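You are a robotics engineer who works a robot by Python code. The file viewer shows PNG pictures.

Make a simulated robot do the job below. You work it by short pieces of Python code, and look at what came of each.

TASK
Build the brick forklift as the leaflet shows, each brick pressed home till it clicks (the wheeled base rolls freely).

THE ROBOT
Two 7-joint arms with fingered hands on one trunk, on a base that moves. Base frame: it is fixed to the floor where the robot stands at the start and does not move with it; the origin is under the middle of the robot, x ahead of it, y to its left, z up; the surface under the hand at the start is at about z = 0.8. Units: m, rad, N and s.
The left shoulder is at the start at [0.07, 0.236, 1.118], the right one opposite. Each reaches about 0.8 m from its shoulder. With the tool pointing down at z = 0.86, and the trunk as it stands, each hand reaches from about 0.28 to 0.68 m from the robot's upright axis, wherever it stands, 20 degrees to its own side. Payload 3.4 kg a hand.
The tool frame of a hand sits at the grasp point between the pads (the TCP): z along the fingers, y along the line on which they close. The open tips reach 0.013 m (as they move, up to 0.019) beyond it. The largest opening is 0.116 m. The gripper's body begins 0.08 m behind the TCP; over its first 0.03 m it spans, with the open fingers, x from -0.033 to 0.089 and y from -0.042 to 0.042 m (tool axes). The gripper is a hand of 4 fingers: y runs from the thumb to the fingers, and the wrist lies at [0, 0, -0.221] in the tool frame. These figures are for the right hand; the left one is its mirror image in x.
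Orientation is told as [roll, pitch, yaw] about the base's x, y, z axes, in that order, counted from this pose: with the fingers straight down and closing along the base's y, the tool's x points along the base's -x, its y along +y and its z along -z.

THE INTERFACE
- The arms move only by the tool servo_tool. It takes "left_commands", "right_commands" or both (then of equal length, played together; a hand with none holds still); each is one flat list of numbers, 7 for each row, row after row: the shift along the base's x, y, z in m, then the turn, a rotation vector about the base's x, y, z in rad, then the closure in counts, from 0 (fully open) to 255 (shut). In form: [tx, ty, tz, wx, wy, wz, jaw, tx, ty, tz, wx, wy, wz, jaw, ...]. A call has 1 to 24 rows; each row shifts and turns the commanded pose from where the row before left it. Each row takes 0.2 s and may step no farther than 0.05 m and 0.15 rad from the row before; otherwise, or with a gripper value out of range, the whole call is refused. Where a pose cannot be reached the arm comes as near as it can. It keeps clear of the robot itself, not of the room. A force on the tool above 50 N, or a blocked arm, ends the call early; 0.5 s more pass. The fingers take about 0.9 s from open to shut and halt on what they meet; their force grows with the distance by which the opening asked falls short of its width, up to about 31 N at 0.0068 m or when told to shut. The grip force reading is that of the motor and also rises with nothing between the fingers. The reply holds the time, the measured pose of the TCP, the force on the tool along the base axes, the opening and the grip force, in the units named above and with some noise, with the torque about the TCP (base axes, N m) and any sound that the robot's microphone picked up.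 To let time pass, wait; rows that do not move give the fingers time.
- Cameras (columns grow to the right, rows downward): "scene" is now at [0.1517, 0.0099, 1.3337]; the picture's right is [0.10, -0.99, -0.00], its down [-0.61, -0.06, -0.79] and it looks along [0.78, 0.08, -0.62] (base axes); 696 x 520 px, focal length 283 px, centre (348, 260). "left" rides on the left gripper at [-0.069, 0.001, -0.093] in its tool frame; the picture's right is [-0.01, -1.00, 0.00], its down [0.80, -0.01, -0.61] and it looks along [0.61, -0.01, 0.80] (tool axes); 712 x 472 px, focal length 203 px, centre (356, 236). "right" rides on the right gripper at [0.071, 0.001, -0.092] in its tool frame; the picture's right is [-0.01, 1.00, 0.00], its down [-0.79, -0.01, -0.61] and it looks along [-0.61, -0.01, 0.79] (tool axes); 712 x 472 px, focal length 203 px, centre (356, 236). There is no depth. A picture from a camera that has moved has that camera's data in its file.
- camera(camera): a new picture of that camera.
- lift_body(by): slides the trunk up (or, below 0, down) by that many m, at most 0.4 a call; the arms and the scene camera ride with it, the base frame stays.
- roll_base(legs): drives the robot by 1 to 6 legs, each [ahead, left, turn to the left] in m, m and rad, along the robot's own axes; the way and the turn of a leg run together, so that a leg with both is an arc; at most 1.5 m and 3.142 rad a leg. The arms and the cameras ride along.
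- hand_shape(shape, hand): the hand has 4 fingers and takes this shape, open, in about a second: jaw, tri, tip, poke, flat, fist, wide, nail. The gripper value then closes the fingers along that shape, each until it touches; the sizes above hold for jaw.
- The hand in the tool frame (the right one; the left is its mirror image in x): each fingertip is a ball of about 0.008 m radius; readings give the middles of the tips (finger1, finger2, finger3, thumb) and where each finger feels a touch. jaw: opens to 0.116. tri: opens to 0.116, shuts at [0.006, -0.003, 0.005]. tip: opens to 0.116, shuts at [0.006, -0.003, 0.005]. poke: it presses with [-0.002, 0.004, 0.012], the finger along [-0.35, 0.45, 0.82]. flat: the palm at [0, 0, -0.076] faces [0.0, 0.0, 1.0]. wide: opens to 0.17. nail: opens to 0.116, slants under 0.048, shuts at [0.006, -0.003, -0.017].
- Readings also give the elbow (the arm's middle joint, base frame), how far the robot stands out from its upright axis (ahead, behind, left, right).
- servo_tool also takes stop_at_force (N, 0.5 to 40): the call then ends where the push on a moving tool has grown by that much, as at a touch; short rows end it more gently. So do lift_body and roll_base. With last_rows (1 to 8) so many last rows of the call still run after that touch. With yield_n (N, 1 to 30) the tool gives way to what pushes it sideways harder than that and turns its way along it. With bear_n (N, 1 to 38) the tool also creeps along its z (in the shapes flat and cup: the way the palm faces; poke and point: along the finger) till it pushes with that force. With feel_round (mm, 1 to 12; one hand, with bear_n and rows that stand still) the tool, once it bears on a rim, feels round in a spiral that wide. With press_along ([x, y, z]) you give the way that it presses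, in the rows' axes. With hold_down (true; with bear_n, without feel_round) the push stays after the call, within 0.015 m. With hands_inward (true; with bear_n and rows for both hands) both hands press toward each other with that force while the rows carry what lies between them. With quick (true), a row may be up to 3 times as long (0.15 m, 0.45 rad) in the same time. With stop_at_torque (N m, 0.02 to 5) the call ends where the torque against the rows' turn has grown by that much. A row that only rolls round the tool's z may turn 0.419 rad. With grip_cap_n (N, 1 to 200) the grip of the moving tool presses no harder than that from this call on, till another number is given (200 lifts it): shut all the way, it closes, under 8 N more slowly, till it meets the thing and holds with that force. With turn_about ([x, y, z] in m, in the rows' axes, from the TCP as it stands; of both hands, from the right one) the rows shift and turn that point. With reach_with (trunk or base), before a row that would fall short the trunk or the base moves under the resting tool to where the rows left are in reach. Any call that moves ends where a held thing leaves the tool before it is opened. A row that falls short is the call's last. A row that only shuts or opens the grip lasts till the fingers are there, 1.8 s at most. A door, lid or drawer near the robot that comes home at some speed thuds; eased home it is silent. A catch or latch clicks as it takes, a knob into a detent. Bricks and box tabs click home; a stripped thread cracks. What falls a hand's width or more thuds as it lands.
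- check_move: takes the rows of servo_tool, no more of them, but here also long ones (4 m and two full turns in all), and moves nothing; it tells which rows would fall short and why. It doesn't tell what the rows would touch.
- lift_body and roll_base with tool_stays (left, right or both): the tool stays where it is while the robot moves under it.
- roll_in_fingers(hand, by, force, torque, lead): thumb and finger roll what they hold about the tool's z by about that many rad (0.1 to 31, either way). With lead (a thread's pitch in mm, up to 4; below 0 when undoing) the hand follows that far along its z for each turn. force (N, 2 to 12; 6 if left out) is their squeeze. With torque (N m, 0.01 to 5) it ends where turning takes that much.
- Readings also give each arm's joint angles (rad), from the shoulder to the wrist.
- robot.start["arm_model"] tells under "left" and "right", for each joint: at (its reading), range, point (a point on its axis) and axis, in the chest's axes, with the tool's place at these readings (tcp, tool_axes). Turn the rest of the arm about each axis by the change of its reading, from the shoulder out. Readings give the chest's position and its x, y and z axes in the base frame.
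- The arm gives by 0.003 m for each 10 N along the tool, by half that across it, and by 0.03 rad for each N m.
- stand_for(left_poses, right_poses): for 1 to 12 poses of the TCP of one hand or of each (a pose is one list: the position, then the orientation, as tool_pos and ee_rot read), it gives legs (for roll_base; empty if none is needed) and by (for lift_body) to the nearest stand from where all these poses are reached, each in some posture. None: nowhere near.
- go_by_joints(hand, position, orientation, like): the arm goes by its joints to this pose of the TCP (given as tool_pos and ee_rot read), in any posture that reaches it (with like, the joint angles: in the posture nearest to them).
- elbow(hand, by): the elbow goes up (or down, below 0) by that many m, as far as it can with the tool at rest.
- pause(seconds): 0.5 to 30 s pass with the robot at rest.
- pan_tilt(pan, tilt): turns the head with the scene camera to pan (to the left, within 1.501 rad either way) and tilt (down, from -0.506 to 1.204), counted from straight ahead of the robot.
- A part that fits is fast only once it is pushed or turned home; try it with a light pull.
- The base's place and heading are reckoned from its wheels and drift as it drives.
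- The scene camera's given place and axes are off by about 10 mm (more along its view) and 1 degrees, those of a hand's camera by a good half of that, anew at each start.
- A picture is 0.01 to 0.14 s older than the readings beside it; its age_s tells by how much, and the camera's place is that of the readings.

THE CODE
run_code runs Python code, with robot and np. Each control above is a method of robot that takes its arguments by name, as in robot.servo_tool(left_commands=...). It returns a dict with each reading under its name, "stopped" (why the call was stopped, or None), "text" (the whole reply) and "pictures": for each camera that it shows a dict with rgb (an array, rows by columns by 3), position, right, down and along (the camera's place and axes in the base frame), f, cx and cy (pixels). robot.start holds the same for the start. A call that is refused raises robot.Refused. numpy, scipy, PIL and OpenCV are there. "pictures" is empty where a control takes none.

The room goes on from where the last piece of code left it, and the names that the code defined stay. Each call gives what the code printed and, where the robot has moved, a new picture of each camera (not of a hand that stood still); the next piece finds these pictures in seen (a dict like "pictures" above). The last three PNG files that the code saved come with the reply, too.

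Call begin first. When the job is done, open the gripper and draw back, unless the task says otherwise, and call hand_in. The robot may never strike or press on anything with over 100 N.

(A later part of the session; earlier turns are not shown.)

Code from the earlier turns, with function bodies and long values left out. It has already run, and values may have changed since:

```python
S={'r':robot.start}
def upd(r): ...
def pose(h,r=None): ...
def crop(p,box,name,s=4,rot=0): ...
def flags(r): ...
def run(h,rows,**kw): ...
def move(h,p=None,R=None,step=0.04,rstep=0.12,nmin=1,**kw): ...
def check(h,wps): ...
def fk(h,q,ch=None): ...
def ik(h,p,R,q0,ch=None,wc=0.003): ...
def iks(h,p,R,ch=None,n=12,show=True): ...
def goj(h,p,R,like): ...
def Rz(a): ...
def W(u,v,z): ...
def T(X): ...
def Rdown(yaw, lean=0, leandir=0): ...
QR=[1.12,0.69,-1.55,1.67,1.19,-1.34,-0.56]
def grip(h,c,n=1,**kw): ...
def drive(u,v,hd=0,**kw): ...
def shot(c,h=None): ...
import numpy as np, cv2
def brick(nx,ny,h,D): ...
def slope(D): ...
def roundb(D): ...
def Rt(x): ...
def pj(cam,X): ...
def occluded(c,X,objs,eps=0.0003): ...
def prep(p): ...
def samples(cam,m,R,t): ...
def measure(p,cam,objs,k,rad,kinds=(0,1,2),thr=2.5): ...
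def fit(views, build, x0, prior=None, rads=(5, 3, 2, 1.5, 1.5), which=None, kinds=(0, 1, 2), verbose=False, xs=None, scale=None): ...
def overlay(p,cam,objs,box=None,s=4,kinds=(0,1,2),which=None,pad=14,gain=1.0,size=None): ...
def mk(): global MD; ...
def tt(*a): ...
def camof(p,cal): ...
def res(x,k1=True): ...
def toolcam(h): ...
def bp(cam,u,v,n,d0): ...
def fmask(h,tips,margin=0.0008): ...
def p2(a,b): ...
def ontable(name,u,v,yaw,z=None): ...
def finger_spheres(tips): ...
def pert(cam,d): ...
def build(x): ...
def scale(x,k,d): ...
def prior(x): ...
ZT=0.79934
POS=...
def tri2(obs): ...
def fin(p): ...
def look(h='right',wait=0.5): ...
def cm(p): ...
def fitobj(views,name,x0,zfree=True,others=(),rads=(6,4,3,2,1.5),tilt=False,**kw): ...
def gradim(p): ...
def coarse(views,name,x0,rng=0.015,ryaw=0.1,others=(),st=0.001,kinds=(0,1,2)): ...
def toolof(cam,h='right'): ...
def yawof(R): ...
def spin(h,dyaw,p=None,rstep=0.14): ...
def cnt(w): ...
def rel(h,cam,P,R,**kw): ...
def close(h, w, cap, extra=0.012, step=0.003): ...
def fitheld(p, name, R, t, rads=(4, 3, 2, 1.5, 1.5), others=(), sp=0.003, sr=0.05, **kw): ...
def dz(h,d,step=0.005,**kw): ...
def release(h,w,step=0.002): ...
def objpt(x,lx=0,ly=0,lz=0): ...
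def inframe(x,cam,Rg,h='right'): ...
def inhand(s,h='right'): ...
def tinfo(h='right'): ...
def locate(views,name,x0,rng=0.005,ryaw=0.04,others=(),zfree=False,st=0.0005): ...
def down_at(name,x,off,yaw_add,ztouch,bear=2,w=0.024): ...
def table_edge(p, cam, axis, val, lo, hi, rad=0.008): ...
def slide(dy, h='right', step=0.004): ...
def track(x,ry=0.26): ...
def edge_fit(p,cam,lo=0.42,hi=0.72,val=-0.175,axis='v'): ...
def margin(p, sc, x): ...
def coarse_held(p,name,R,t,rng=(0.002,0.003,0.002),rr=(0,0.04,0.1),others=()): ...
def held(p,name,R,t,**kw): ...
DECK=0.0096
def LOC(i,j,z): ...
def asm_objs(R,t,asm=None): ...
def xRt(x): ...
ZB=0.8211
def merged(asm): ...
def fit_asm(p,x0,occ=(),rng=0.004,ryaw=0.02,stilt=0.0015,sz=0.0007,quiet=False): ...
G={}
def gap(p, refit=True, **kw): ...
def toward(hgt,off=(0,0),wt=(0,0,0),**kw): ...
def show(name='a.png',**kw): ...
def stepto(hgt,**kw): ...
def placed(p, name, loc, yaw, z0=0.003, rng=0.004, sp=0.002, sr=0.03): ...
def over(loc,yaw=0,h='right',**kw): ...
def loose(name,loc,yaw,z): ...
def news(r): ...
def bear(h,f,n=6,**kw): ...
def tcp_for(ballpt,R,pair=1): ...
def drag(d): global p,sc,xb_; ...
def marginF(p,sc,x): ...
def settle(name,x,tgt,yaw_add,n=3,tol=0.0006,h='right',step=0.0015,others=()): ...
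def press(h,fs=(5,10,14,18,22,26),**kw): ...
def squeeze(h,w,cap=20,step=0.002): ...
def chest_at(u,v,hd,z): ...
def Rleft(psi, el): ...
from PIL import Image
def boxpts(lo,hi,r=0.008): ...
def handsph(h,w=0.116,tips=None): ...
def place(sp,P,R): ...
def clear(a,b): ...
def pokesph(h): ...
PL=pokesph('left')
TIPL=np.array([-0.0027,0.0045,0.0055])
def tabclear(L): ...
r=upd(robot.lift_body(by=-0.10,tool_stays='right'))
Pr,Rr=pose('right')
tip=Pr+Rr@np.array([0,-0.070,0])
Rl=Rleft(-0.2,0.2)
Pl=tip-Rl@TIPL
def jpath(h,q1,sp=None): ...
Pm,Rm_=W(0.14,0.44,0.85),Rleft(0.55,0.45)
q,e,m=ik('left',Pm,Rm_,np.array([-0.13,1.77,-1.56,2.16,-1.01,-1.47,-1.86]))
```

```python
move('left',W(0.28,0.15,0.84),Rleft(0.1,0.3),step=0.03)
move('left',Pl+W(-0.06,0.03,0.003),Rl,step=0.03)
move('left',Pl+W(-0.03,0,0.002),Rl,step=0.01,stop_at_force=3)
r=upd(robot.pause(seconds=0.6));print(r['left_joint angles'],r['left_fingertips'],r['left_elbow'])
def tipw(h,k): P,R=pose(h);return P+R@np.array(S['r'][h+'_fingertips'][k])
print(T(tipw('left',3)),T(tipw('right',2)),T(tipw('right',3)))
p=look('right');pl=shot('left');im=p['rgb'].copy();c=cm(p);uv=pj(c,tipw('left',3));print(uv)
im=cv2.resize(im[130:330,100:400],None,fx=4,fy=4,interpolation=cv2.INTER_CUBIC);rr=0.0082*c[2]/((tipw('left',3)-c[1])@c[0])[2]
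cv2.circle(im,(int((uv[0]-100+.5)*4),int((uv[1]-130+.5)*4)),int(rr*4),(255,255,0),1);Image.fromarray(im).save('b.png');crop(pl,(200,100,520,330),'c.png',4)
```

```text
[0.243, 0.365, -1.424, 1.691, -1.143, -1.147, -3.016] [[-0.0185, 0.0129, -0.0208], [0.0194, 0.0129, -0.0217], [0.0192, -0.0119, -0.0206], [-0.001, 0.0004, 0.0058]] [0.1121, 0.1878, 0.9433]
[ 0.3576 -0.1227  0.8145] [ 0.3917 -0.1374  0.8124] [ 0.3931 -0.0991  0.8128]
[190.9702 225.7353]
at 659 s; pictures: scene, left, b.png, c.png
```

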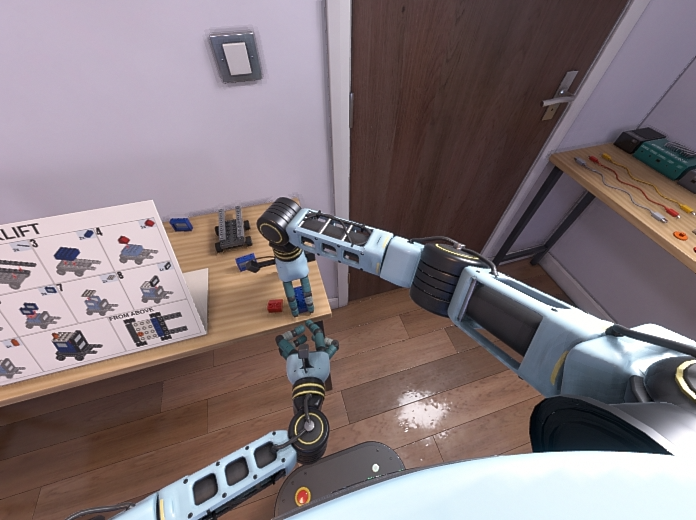

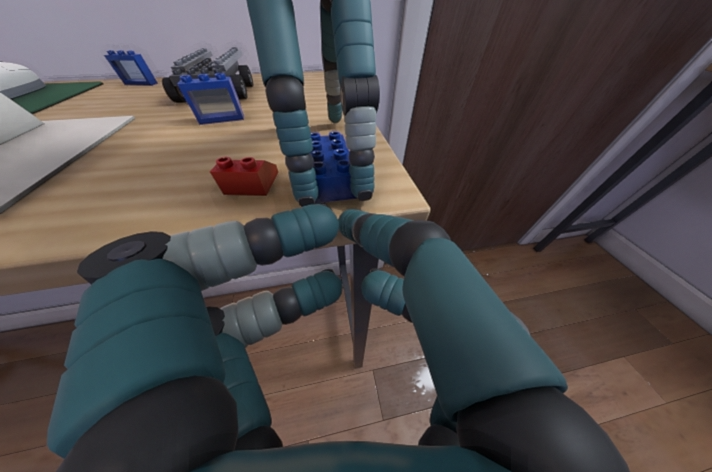

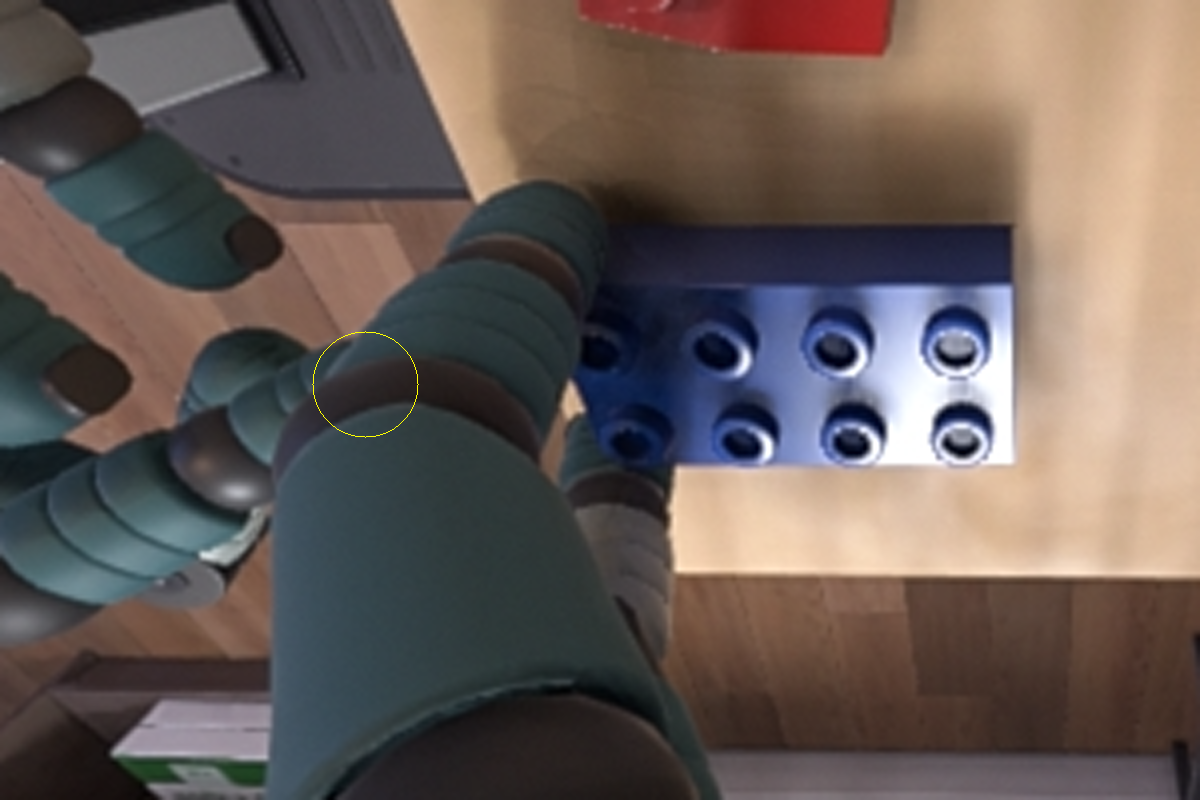

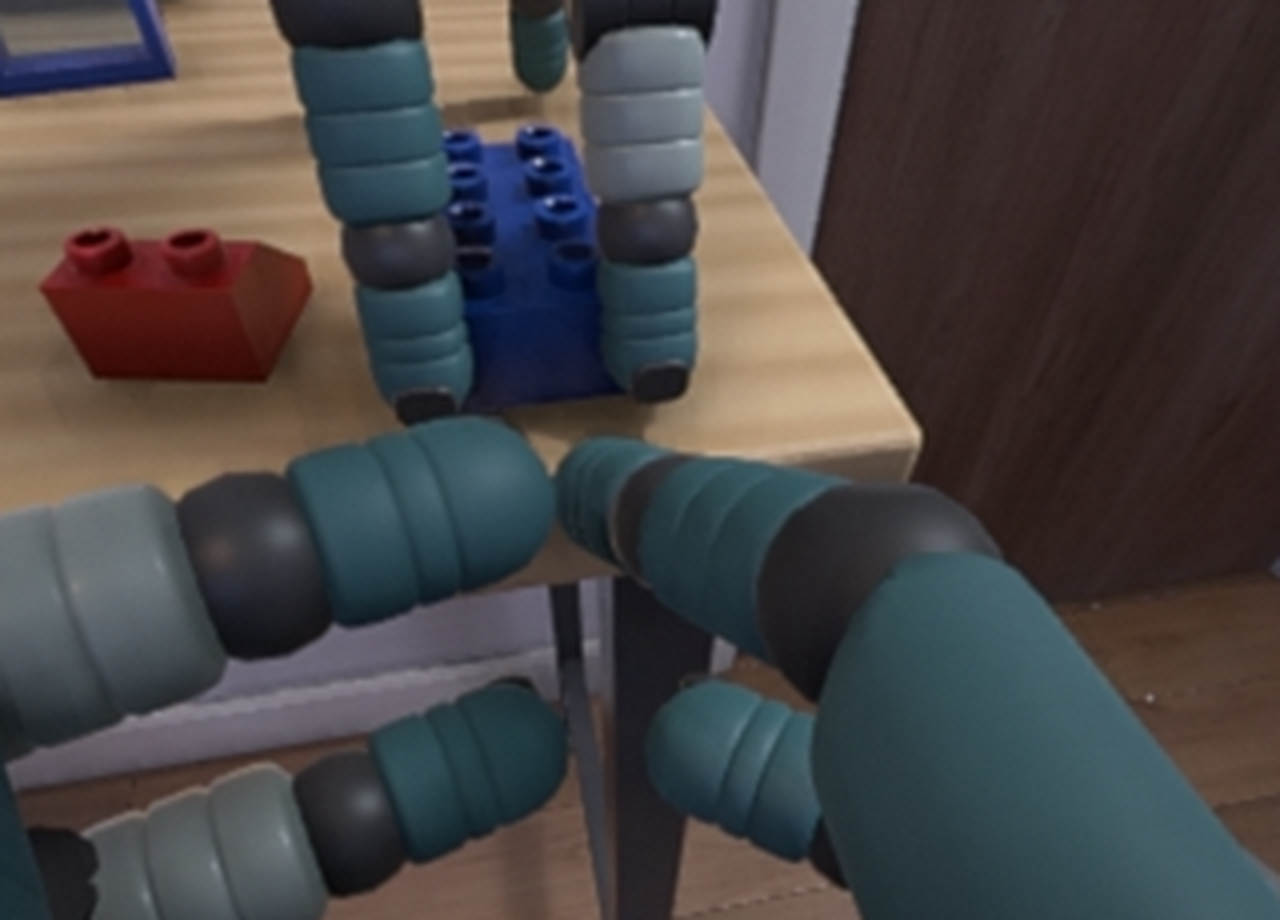

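```python
def tipto(h,k,X,R=None,**kw):
    P,Ra=pose(h);R=Ra if R is None else R;return move(h,X-R@np.array(S['r'][h+'_fingertips'][k]),R,**kw)
mid=T(tipw('right',2)+tipw('right',3))/2;print(mid)
tipto('left',3,W(0.372,mid[1],0.8125),Rleft(-0.2,0.22),step=0.003,stop_at_force=3);upd(robot.pause(seconds=0.5))
print(T(tipw('left',3)),S['r']['left_joint angles'],S['r']['left_mean force'])
for k in range(7):
    r=run('left',[list(W(0.001,0,0))+[0,0,0,0]]*3+[[0]*7]*2,stop_at_force=12)
    print(np.round(T(tipw('left',3)),4),'FL',np.round(T(r.get('left_mean force',r['left_wrist_force'])),1),'Ltouch',r.get('left_touch'),'R',r.get('right_touch'))
    if r['stopped'] or r.get('right_touch') is None or T(tipw('left',3))[0]>0.3925: break
p=look('right');pl=shot('left');crop(p,(100,130,400,330),'b.png',4);crop(pl,(200,100,520,330),'c.png',4)
```

```text
[ 0.3914 -0.1184  0.812 ]
[ 0.3715 -0.1208  0.8105] [0.279, 0.374, -1.417, 1.684, -1.087, -1.124, -3.014] [0.07, 0.06, -0.25]
[ 0.3742 -0.1192  0.8116] FL [-0.1 -0.2 -0.1] Ltouch None R [None, None, [-0.0158, -0.0645, -0.0016], [0.0162, -0.0643, -0.0024]]
[ 0.3765 -0.1186  0.8123] FL [-0.1 -0.  -0.1] Ltouch None R [None, None, [-0.0155, -0.064, -0.0021], [0.0155, -0.0649, -0.0017]]
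[ 0.3804 -0.1202  0.812 ] FL [-0.   0.5  0. ] Ltouch None R [None, None, [-0.016, -0.0638, -0.0027], [0.0163, -0.0644, -0.0025]]
[ 0.3841 -0.1185  0.8115] FL [-0.2 -0.1 -0.1] Ltouch None R [None, None, [-0.016, -0.0641, -0.0015], [0.016, -0.0642, -0.001]]
[ 0.385  -0.1188  0.8124] FL [-2.5 -1.1 -0.3] Ltouch [None, None, None, [-0.0015, -0.0025, 0.016]] R [None, None, [-0.0163, -0.0625, -0.0021], [0.0153, -0.0644, -0.0017]]
[ 0.3861 -0.1176  0.8119] FL [-4.4 -1.4 -0.4] Ltouch [None, None, None, [-0.0034, -0.0003, 0.014]] R [None, None, [-0.0164, -0.0636, -0.0026], [0.0165, -0.0641, -0.003]]
[ 0.3904 -0.118   0.8123] FL [-5.8  0.2 -0.7] Ltouch [None, None, None, [-0.0027, -0.0023, 0.0159]] R [None, None, [-0.016, -0.0605, -0.0033], [0.0161, -0.0635, -0.0041]]
at 672 s; pictures: scene, left, b.png, c.png
```

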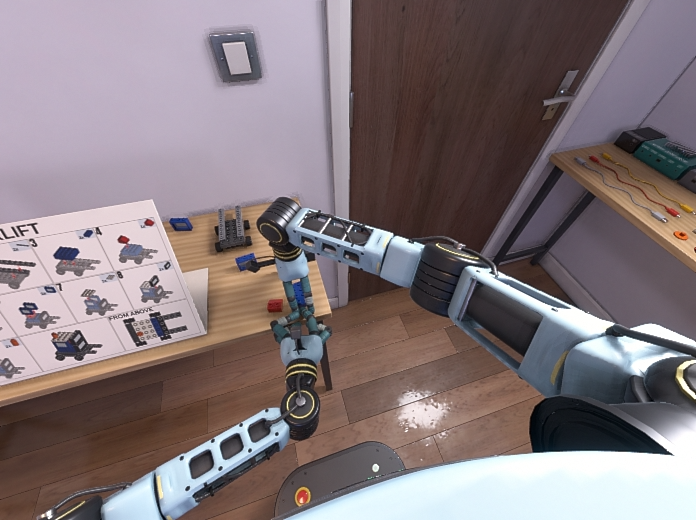

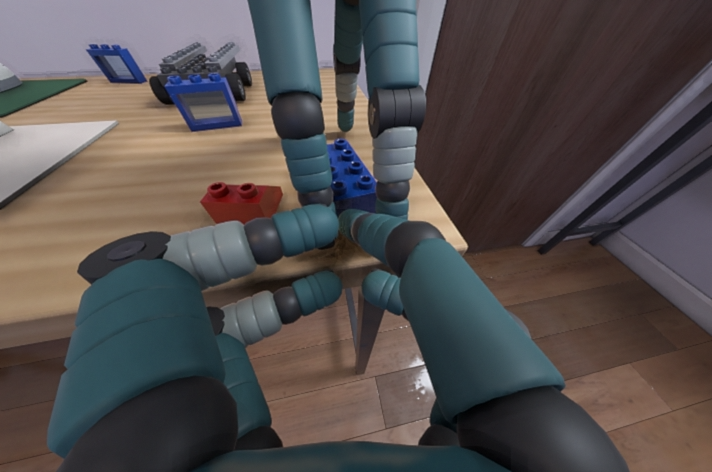

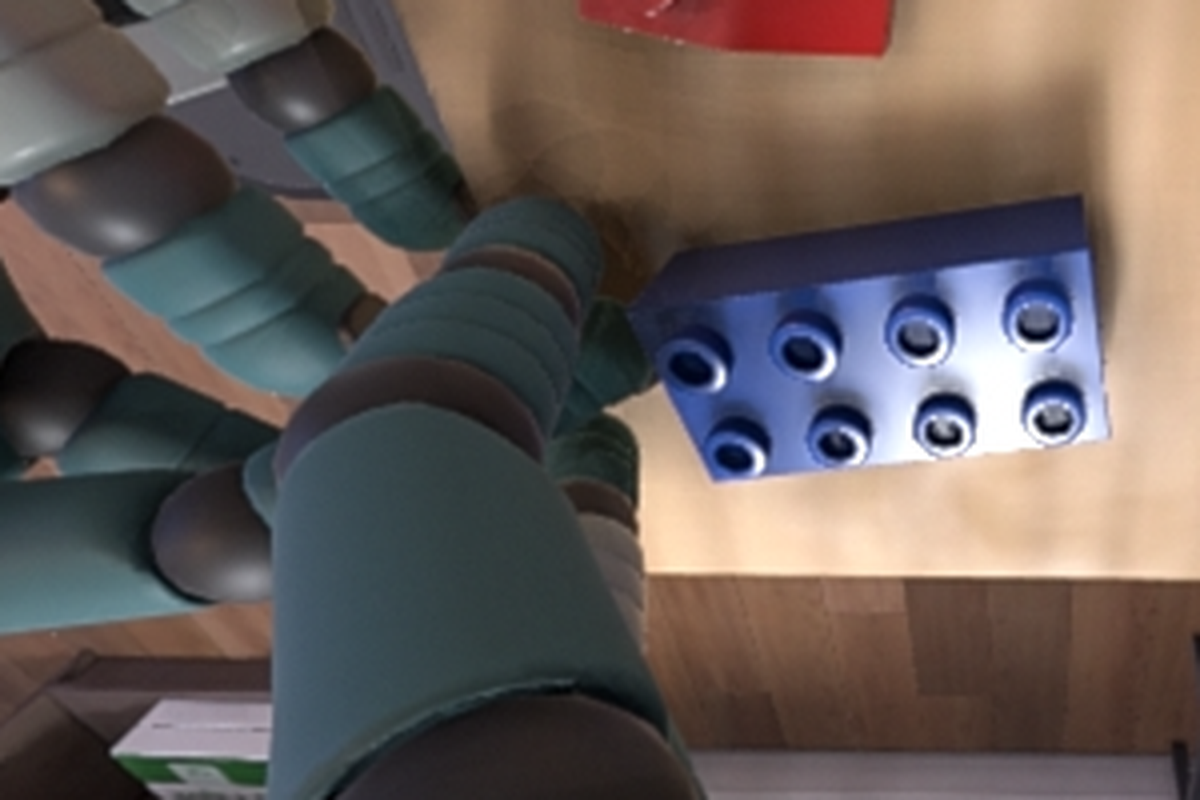

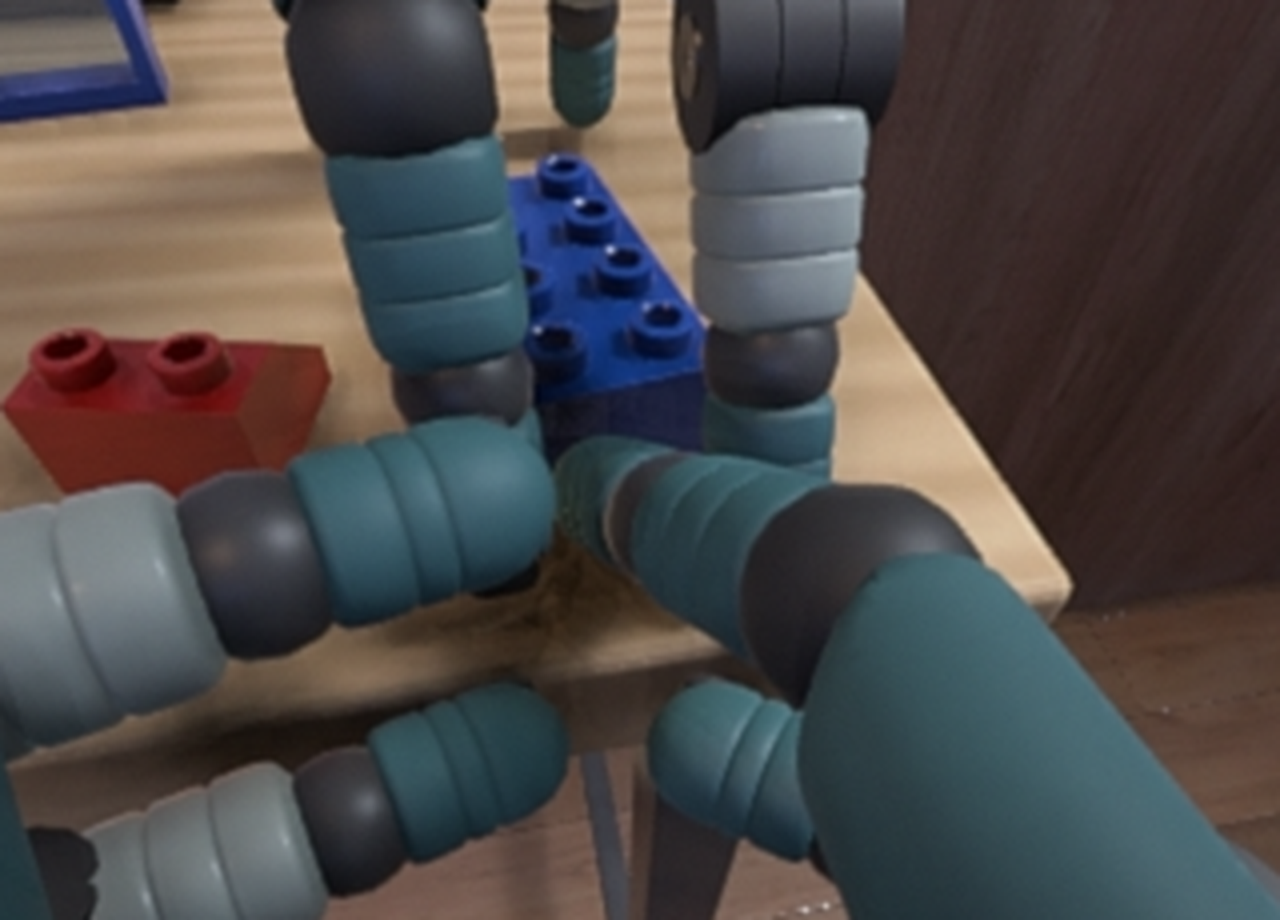

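```python
tinfo();run('left',[list(W(-0.004,0,0))+[0,0,0,0]]*8)
dz('right',0.05,step=0.01,stop_at_force=3);tinfo()
move('left',Pl+W(-0.07,0.04,0.003),Rl,step=0.02);move('left',W(0.28,0.15,0.84),Rleft(0.1,0.3),step=0.03);move('left',Pm,Rm_,step=0.03)
print(S['r']['left_joint angles'])
def robo(X): bx,by,bh=S['r']['robot x, y, heading'];return (np.asarray(X)-[bx,by,0])@Rz(bh)
for q in ([-0.3,0.25,0,0.6,0,0,0],[-0.6,0.3,0,1.2,0,0,0],[-0.8,0.35,0,1.5,0,0.6,0],[-0.8,0.35,0,1.5,0,-0.6,0]):
    p_,R_,pts=fk('left',np.array(q,float));print(q,'tcp',np.round(robo(p_),3),'z axis',np.round(R_[:,2],2),'elbow',np.round(robo(pts[3]),3),'wrist',np.round(robo(pts[5]),3))
p=look('right');x,sc=locate([p],'b24',np.array([0.438,-0.116,0.12,ZT]),rng=0.008,ryaw=0.1);POS['b24a']=x
xr,sc2=locate([p],'red',POS['red'],rng=0.006,ryaw=0.04)
Image.fromarray(overlay(p,*sc[0],size=(1000,800),gain=1.3)).save('a.png')
```

```text
w 0.1156 gf 0.1 F [1.33, 0.0, -0.22] M [-0.04, 0.01, 0.0] z 0.8157
  tips [[0.0186, 0.0671, 0.0035], [-0.0189, 0.066, 0.0045], [-0.0187, -0.07, 0.0028], [0.0176, -0.0671, 0.0042]]
  touch None
w 0.1152 gf 0.2 F [-0.7, 0.4, -0.8] M [0.01, 0.0, -0.01] z 0.8676
  tips [[0.0186, 0.0671, 0.0035], [-0.0189, 0.066, 0.0045], [-0.0196, -0.0672, 0.0052], [0.019, -0.0662, 0.0038]]
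  touch None
[-0.124, 1.82, -1.583, 2.138, -0.981, -1.408, -1.775]
[-0.3, 0.25, 0, 0.6, 0, 0, 0] tcp [0.148 0.414 0.442] z axis [ 0.34  0.13 -0.93] elbow [0.016 0.303 0.939] wrist [0.081 0.369 0.648]
[-0.6, 0.3, 0, 1.2, 0, 0, 0] tcp [0.221 0.38  0.527] z axis [ 0.58 -0.02 -0.81] elbow [-0.057  0.316  0.968] wrist [0.094 0.356 0.707]
[-0.8, 0.35, 0, 1.5, 0, 0.6, 0] tcp [0.287 0.309 0.689] z axis [ 0.88 -0.37 -0.29] elbow [-0.098  0.329  1.001] wrist [0.078 0.346 0.752]
[-0.8, 0.35, 0, 1.5, 0, -0.6, 0] tcp [0.107 0.393 0.538] z axis [ 0.17  0.18 -0.97] elbow [-0.098  0.329  1.001] wrist [0.078 0.346 0.752]
b24 u,v,yaw,z [ 0.4374 -0.1202  0.1382  0.7993] tilt [ 0. -0.] n 306 med 0.15 inl 0.99
red u,v,yaw,z [ 0.4294 -0.0579 -0.2151  0.7993] tilt [0. 0.] n 122 med 0.46 inl 0.61
at 684 s; pictures: scene, right, left, a.png
```

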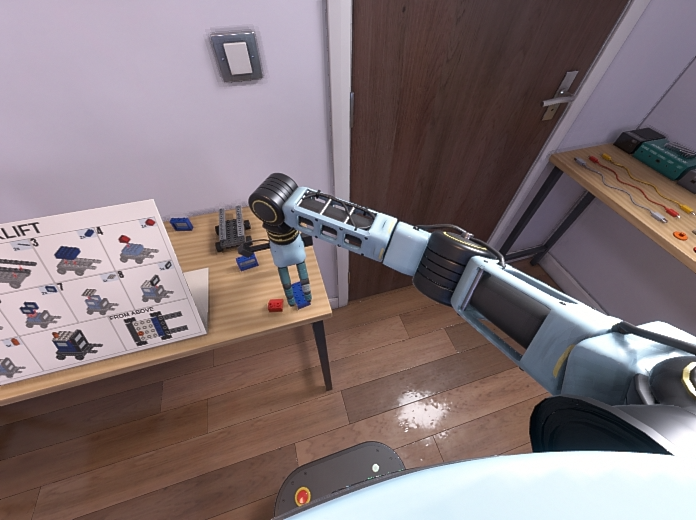

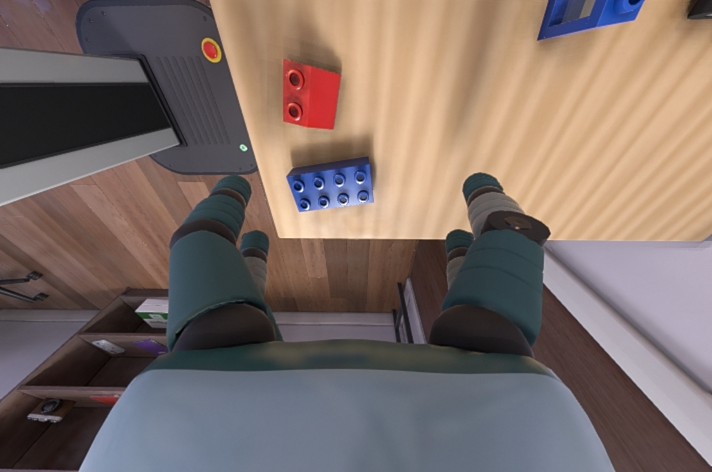

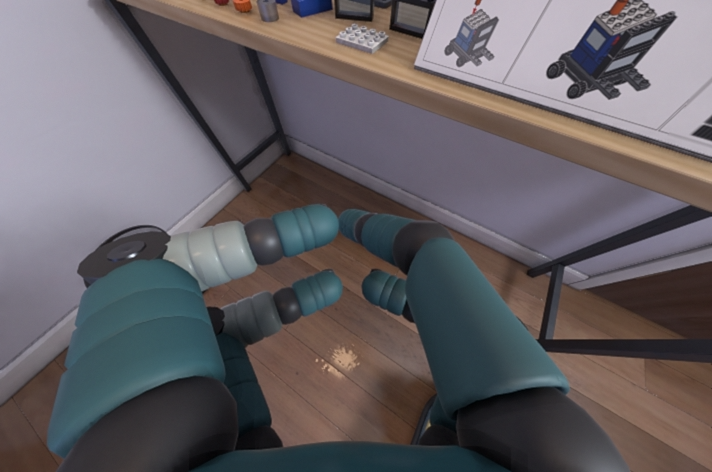

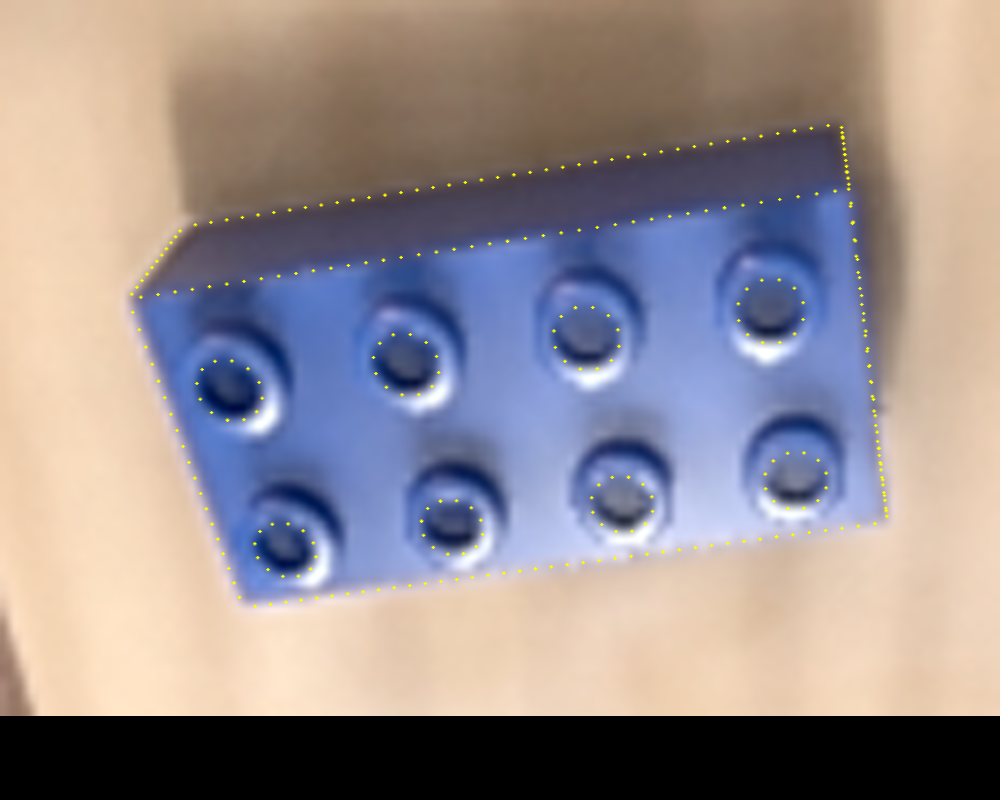

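```python
QPARK=np.array([-0.75,0.4,0,1.15,0,-0.3,0.])
p_,R_,pts=fk('left',QPARK);print(np.round(robo(p_),3),np.round(robo(pts[3]),3),np.round(robo(place(PL,p_,R_)[:,:3]).max(0),3))
if jpath('left',QPARK,PL)<0.33:
    try: goj('left',p_,R_,QPARK)
    except robot.Refused as e: print(e)
dz('right',0.06,step=0.02)
print(S['r']['stands out'],QR)
for st in [(0.15,0.15,0,1.28),(0.12,0.12,0,1.28),(0.177,0.189,0,1.3)]:
    ch=chest_at(*st)
    for P_w,yw in [(W(0.44,-0.14,0.817),-1.43),(W(0.69,0.026,0.86),0),(W(0.69,0.026,0.96),0)]:
        q,e,m=ik('right',P_w,Rdown(yw),np.array([0.7,0.8,-1.4,1.6,0.9,-1.1,-0.5-yw]),ch);print(st,np.round(q,2),'%.4f %.2f'%(e,m))
```

```text
[0.046 0.457 0.502] [-0.084  0.342  0.996] [0.095 0.487 0.723]
joint path: max u 0.209, lowest z 0.497
goj None [] [-0.752, 0.401, -0.002, 1.145, 0.0, -0.291, 0.003]
[0.604, 0.263, 0.494, 0.312] [1.12, 0.69, -1.55, 1.67, 1.19, -1.34, -0.56]
(0.15, 0.15, 0, 1.28) [ 0.33  1.28 -1.12  2.12  0.86 -1.13  0.79] 0.0000 0.39
(0.15, 0.15, 0, 1.28) [ 1.12  0.36 -1.47  1.09  1.22 -1.32 -0.81] 0.0000 0.69
(0.15, 0.15, 0, 1.28) [ 1.38  0.46 -1.6   1.3   1.44 -1.42 -0.72] 0.0000 0.59
(0.12, 0.12, 0, 1.28) [ 0.51  1.15 -1.24  2.05  0.88 -1.2   0.82] 0.0000 0.46
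(0.12, 0.12, 0, 1.28) [ 1.13  0.14 -1.42  0.76  1.21 -1.32 -0.94] 0.0000 0.54
(0.12, 0.12, 0, 1.28) [ 1.37  0.27 -1.57  1.03  1.43 -1.43 -0.8 ] 0.0000 0.58
(0.177, 0.189, 0, 1.3) [ 0.16  1.38 -1.06  2.1   0.84 -0.97  0.74] 0.0000 0.42
(0.177, 0.189, 0, 1.3) [ 1.04  0.51 -1.45  1.26  1.17 -1.29 -0.8 ] 0.0000 0.71
(0.177, 0.189, 0, 1.3) [ 1.32  0.62 -1.59  1.48  1.38 -1.39 -0.7 ] 0.0000 0.62
at 689 s; pictures: scene, right, left
```

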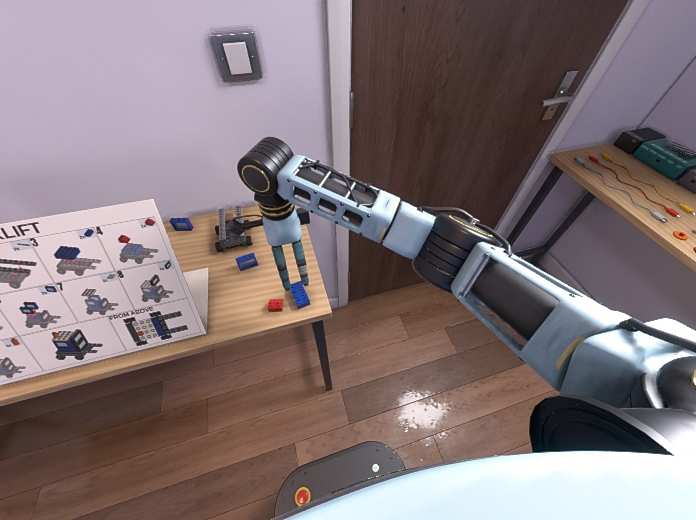

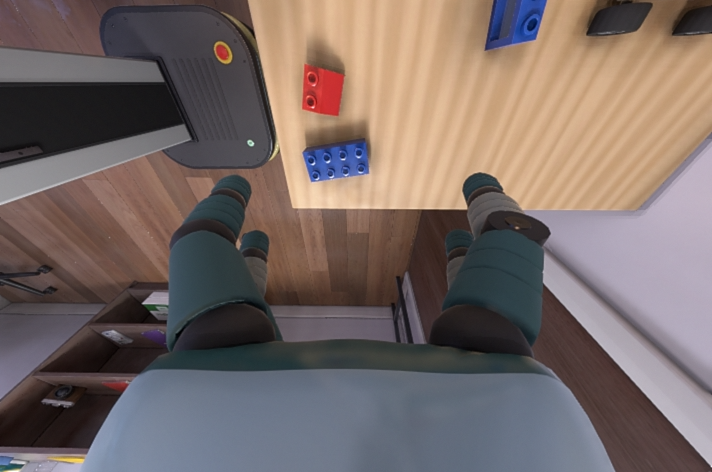

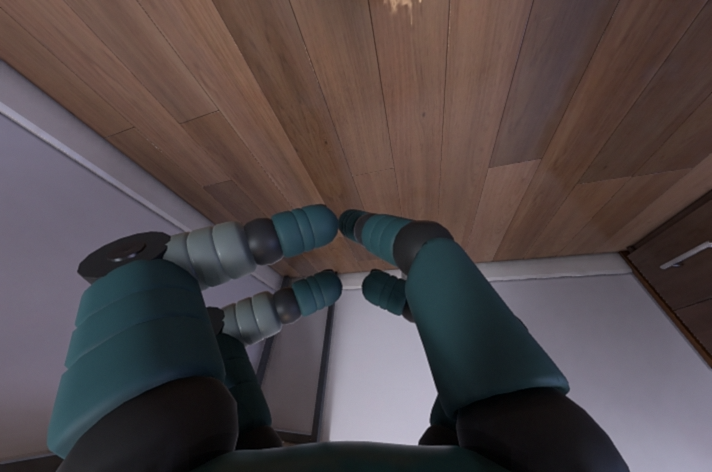

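```python
move('right',W(0.44,-0.135,0.89),Rdown(-1.43),step=0.02)
drive(0.03,0.0,0,tool_stays='right')
r=upd(robot.lift_body(by=0.09,tool_stays='right'));print(r['stopped'],flags(r),r['chest position'])
drive(0.17,0.18,0,tool_stays='right');print(T(pose('right')[0]),S['r']['right_joint angles'])
grip('right',cnt(0.076),n=3)
move('right',W(0.44,-0.139,0.865),Rdown(-1.43),step=0.015)
p=look('right');x,sc=locate([p],'b24',POS['b24a'],rng=0.012,ryaw=0.06,st=0.001);POS['b24a']=x
p,x,sc=settle('b24',x,(0,-0.019,0.045),-np.pi/2,step=0.006);tinfo()
```

```text
drive [ 0.0319 -0.001   0.003 ] None []
None [] [0.0328, -0.0067, 1.2887]
drive [0.1714 0.1804 0.007 ] None []
[ 0.4404 -0.1364  0.8915] [0.34, 1.566, -1.066, 2.344, 1.011, -1.079, 0.784]
b24 u,v,yaw,z [ 0.4392 -0.1163  0.1381  0.7993] tilt [ 0. -0.] n 277 med 0.17 inl 0.96
b24 u,v,yaw,z [ 0.4391 -0.1163  0.1391  0.7993] tilt [ 0. -0.] n 278 med 0.18 inl 0.95
tool in obj frame [ -0.6434 -20.7701  64.7828] [ 0.0022 -0.0007  0.002 ]
b24 u,v,yaw,z [ 0.4382 -0.1158  0.1351  0.7993] tilt [-0. -0.] n 278 med 0.18 inl 0.94
tool in obj frame [ -0.5932 -18.7015  45.5948] [-0.0002 -0.0001  0.0042]
w 0.0773 gf 0.0 F [-0.32, 0.12, -0.19] M [0.0, 0.0, -0.02] z 0.8447
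  tips [[0.0186, 0.0457, 0.0047], [-0.0184, 0.0458, 0.0049], [-0.0189, -0.0468, 0.0055], [0.0194, -0.0461, 0.0054]]
  touch None
at 707 s; pictures: scene, right, left
```

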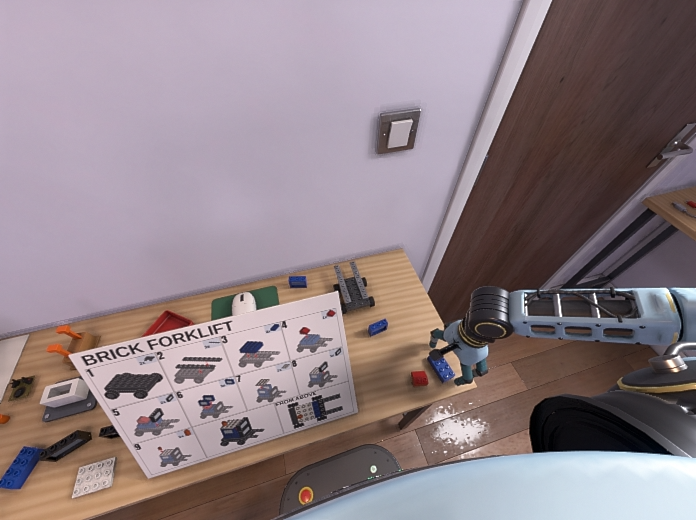

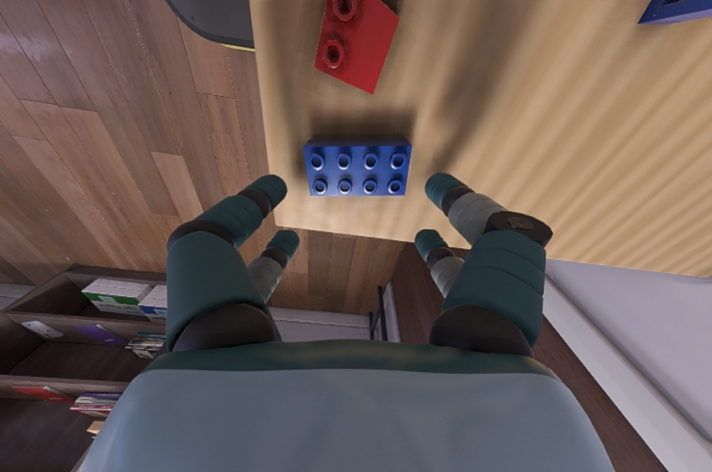

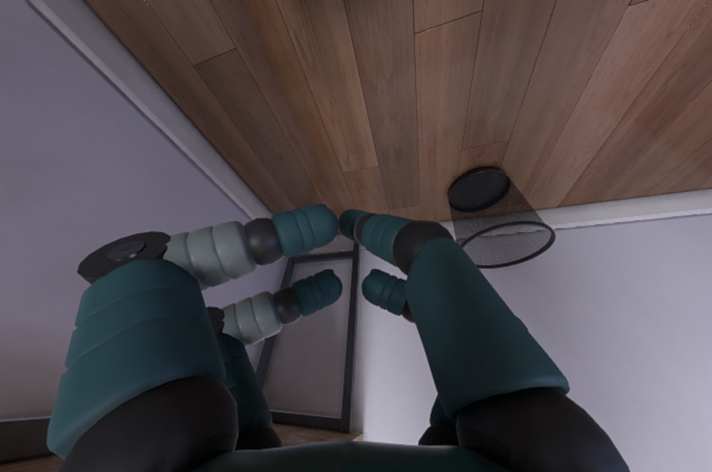

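```python
p,x,sc=settle('b24',x,(0,-0.019,0.0182),-np.pi/2,step=0.004);POS['b24a']=x
Rh0,th0=inhand(sc[0]);print(th0)
squeeze('right',0.066,cap=3)
grip('right',255,n=6,grip_cap_n=3);tinfo()
p=look('right');Rh,th,s=held(p,'b24',Rh0,th0)
dz('right',0.015,step=0.003);tinfo()
p=look('right');Rh,th,s=held(p,'b24',Rh,th);Image.fromarray(overlay(p,*s,size=(1200,900),gain=1.3,pad=40)).save('a.png')
```

```text
b24 u,v,yaw,z [ 0.4382 -0.1158  0.1353  0.7993] tilt [-0. -0.] n 278 med 0.18 inl 0.94
tool in obj frame [ -0.5887 -18.7207  45.6147] [-0.0004 -0.0001  0.0041]
b24 u,v,yaw,z [ 0.4381 -0.1155  0.139   0.7993] tilt [0. 0.] n 276 med 0.38 inl 0.70
tool in obj frame [ -0.0728 -19.5114  17.9724] [ 0.0016 -0.0014 -0.007 ]
[ 0.0195 -0.0001  0.018 ]
w 0.0667 gf 0.1 F [0.03, 0.14, 0.06] M [0.02, -0.02, -0.01] z 0.8171
  tips [[0.0191, 0.0414, 0.0047], [-0.0189, 0.0417, 0.0045], [-0.0189, -0.0408, 0.0048], [0.019, -0.0403, 0.0052]]
  touch None
w 0.0454 gf 0.1 F [0.15, -0.06, 0.08] M [-0.01, 0.03, -0.02] z 0.817
  tips [[0.019, 0.0404, 0.0043], [-0.0186, 0.0135, 0.0051], [-0.0196, -0.0152, 0.0049], [0.0189, -0.0391, 0.0046]]
  touch None
held b24 t [19.0227  0.2698 18.6225] rot vs guess [-0.02   0.018  0.002] sd [0.156  0.1321 0.2123 7.7148 6.707  3.9893] n 257 med 0.18 inl 0.86
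   rot in hand vs ref [-0.02   -0.002   0.0022]
w 0.0389 gf 2.7 F [-0.2, 0.4, 0.2] M [0.02, -0.01, -0.02] z 0.8315
  tips [[0.0198, 0.0381, 0.0045], [-0.0195, 0.0053, 0.0049], [-0.0188, -0.0081, 0.0056], [0.0187, -0.0386, 0.005]]
  touch [[0.019, 0.0315, 0.0054], None, None, [0.0193, -0.0321, 0.0048]]
held b24 t [19.1282 -0.0539 18.6677] rot vs guess [ 0.0057 -0.0011 -0.0004] sd [0.1288 0.1279 0.21   7.5279 6.1132 3.5714] n 250 med 0.20 inl 0.88
   rot in hand vs ref [ 0.0057 -0.0011 -0.0004]
at 716 s; pictures: scene, right, a.png
```

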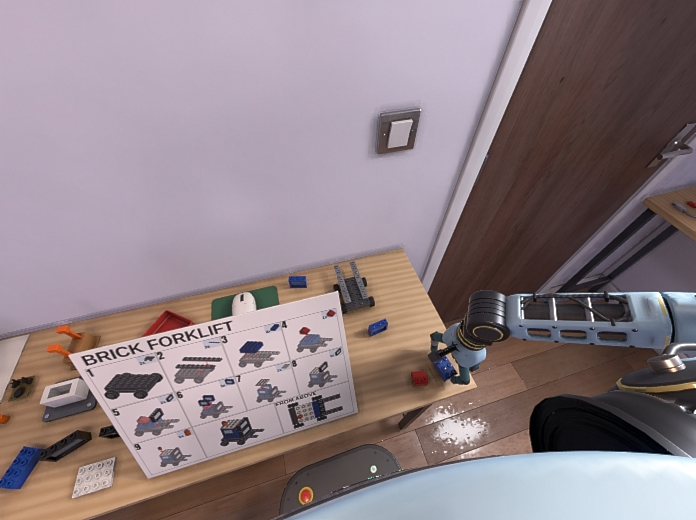

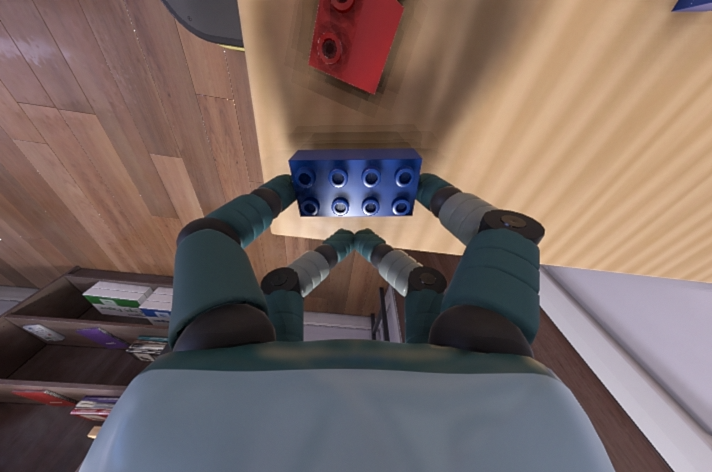

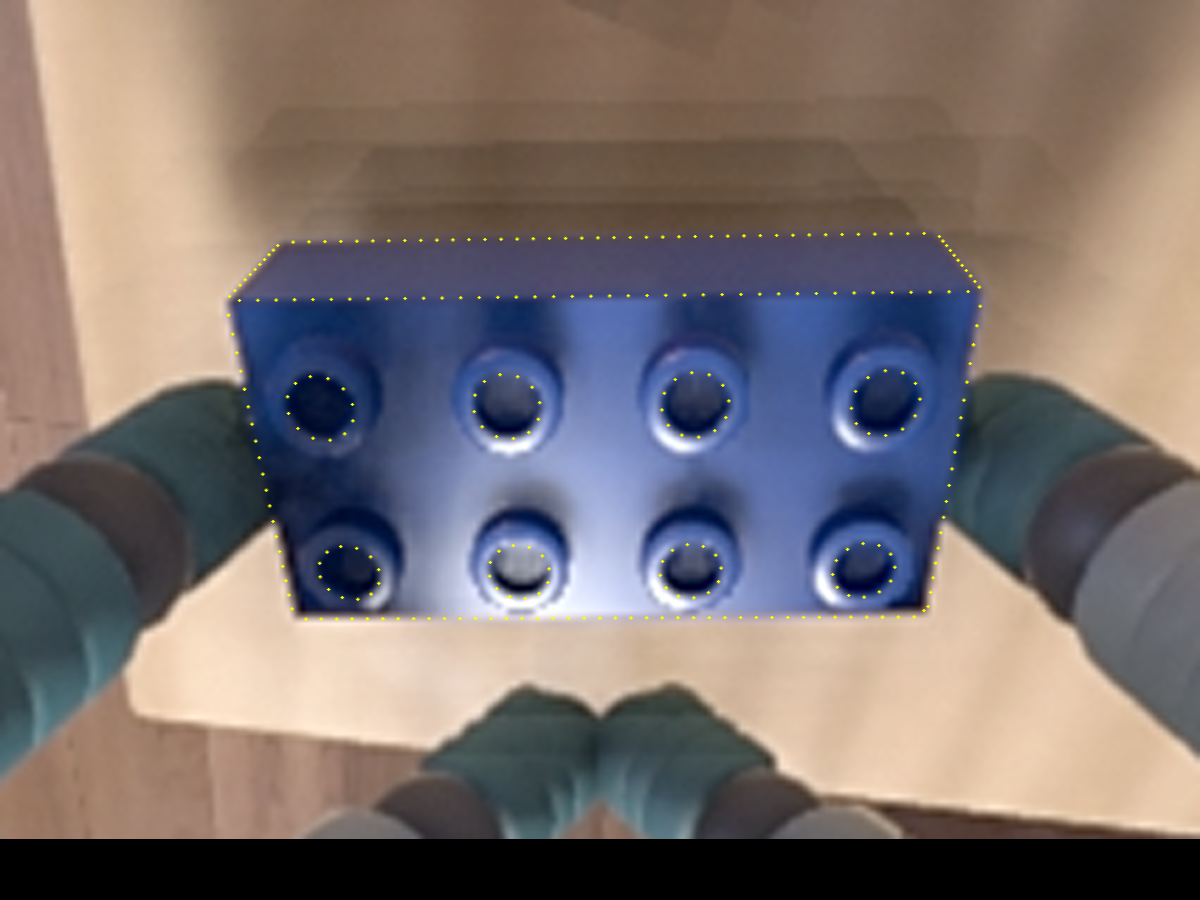

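```python
print(ZB,DECK,G['x'])
G.update(name='b24',Rh=Rh,th=th,Rh0=Rh,th0=th,loc=LOC(1.5,1.5,0.0064),yaw=np.pi/2,h='right')
dz('right',0.06,step=0.01)
move('right',W(0.55,-0.08,0.895),Rdown(-0.6),step=0.015,rstep=0.08)
move('right',W(0.688,0.024,0.895),Rdown(-0.013),step=0.015,rstep=0.08);tinfo()
e,w=gap(look('right'),rng=0.008);show()
```

```text
0.8211 0.0096 [ 0.6863  0.0262 -0.013   0.8214  0.     -0.0003]
w 0.0389 gf 3.0 F [0.3, 0.8, -0.6] M [0.01, -0.01, -0.03] z 0.8945
  tips [[0.0198, 0.0381, 0.0045], [-0.0195, 0.0053, 0.0049], [-0.0188, -0.0081, 0.0056], [0.0187, -0.0386, 0.005]]
  touch [[0.019, 0.0321, 0.0055], None, None, [0.019, -0.0318, 0.0047]]
held b24 t [18.9769 -0.0896 18.8421] rot vs guess [ 0.0003 -0.013  -0.0004] sd [0.1189 0.1146 0.2152 5.9528 5.0623 3.1145] n 249 med 0.22 inl 0.94
asm [ 0.6842  0.0223 -0.0162  0.8215  0.     -0.0002] n 414 med 0.30 inl 0.74
  GAP mm [ 0.78  2.33 38.31] rot [ 0.0115 -0.0137  0.0066]
at 724 s; pictures: scene, right, a.png
```

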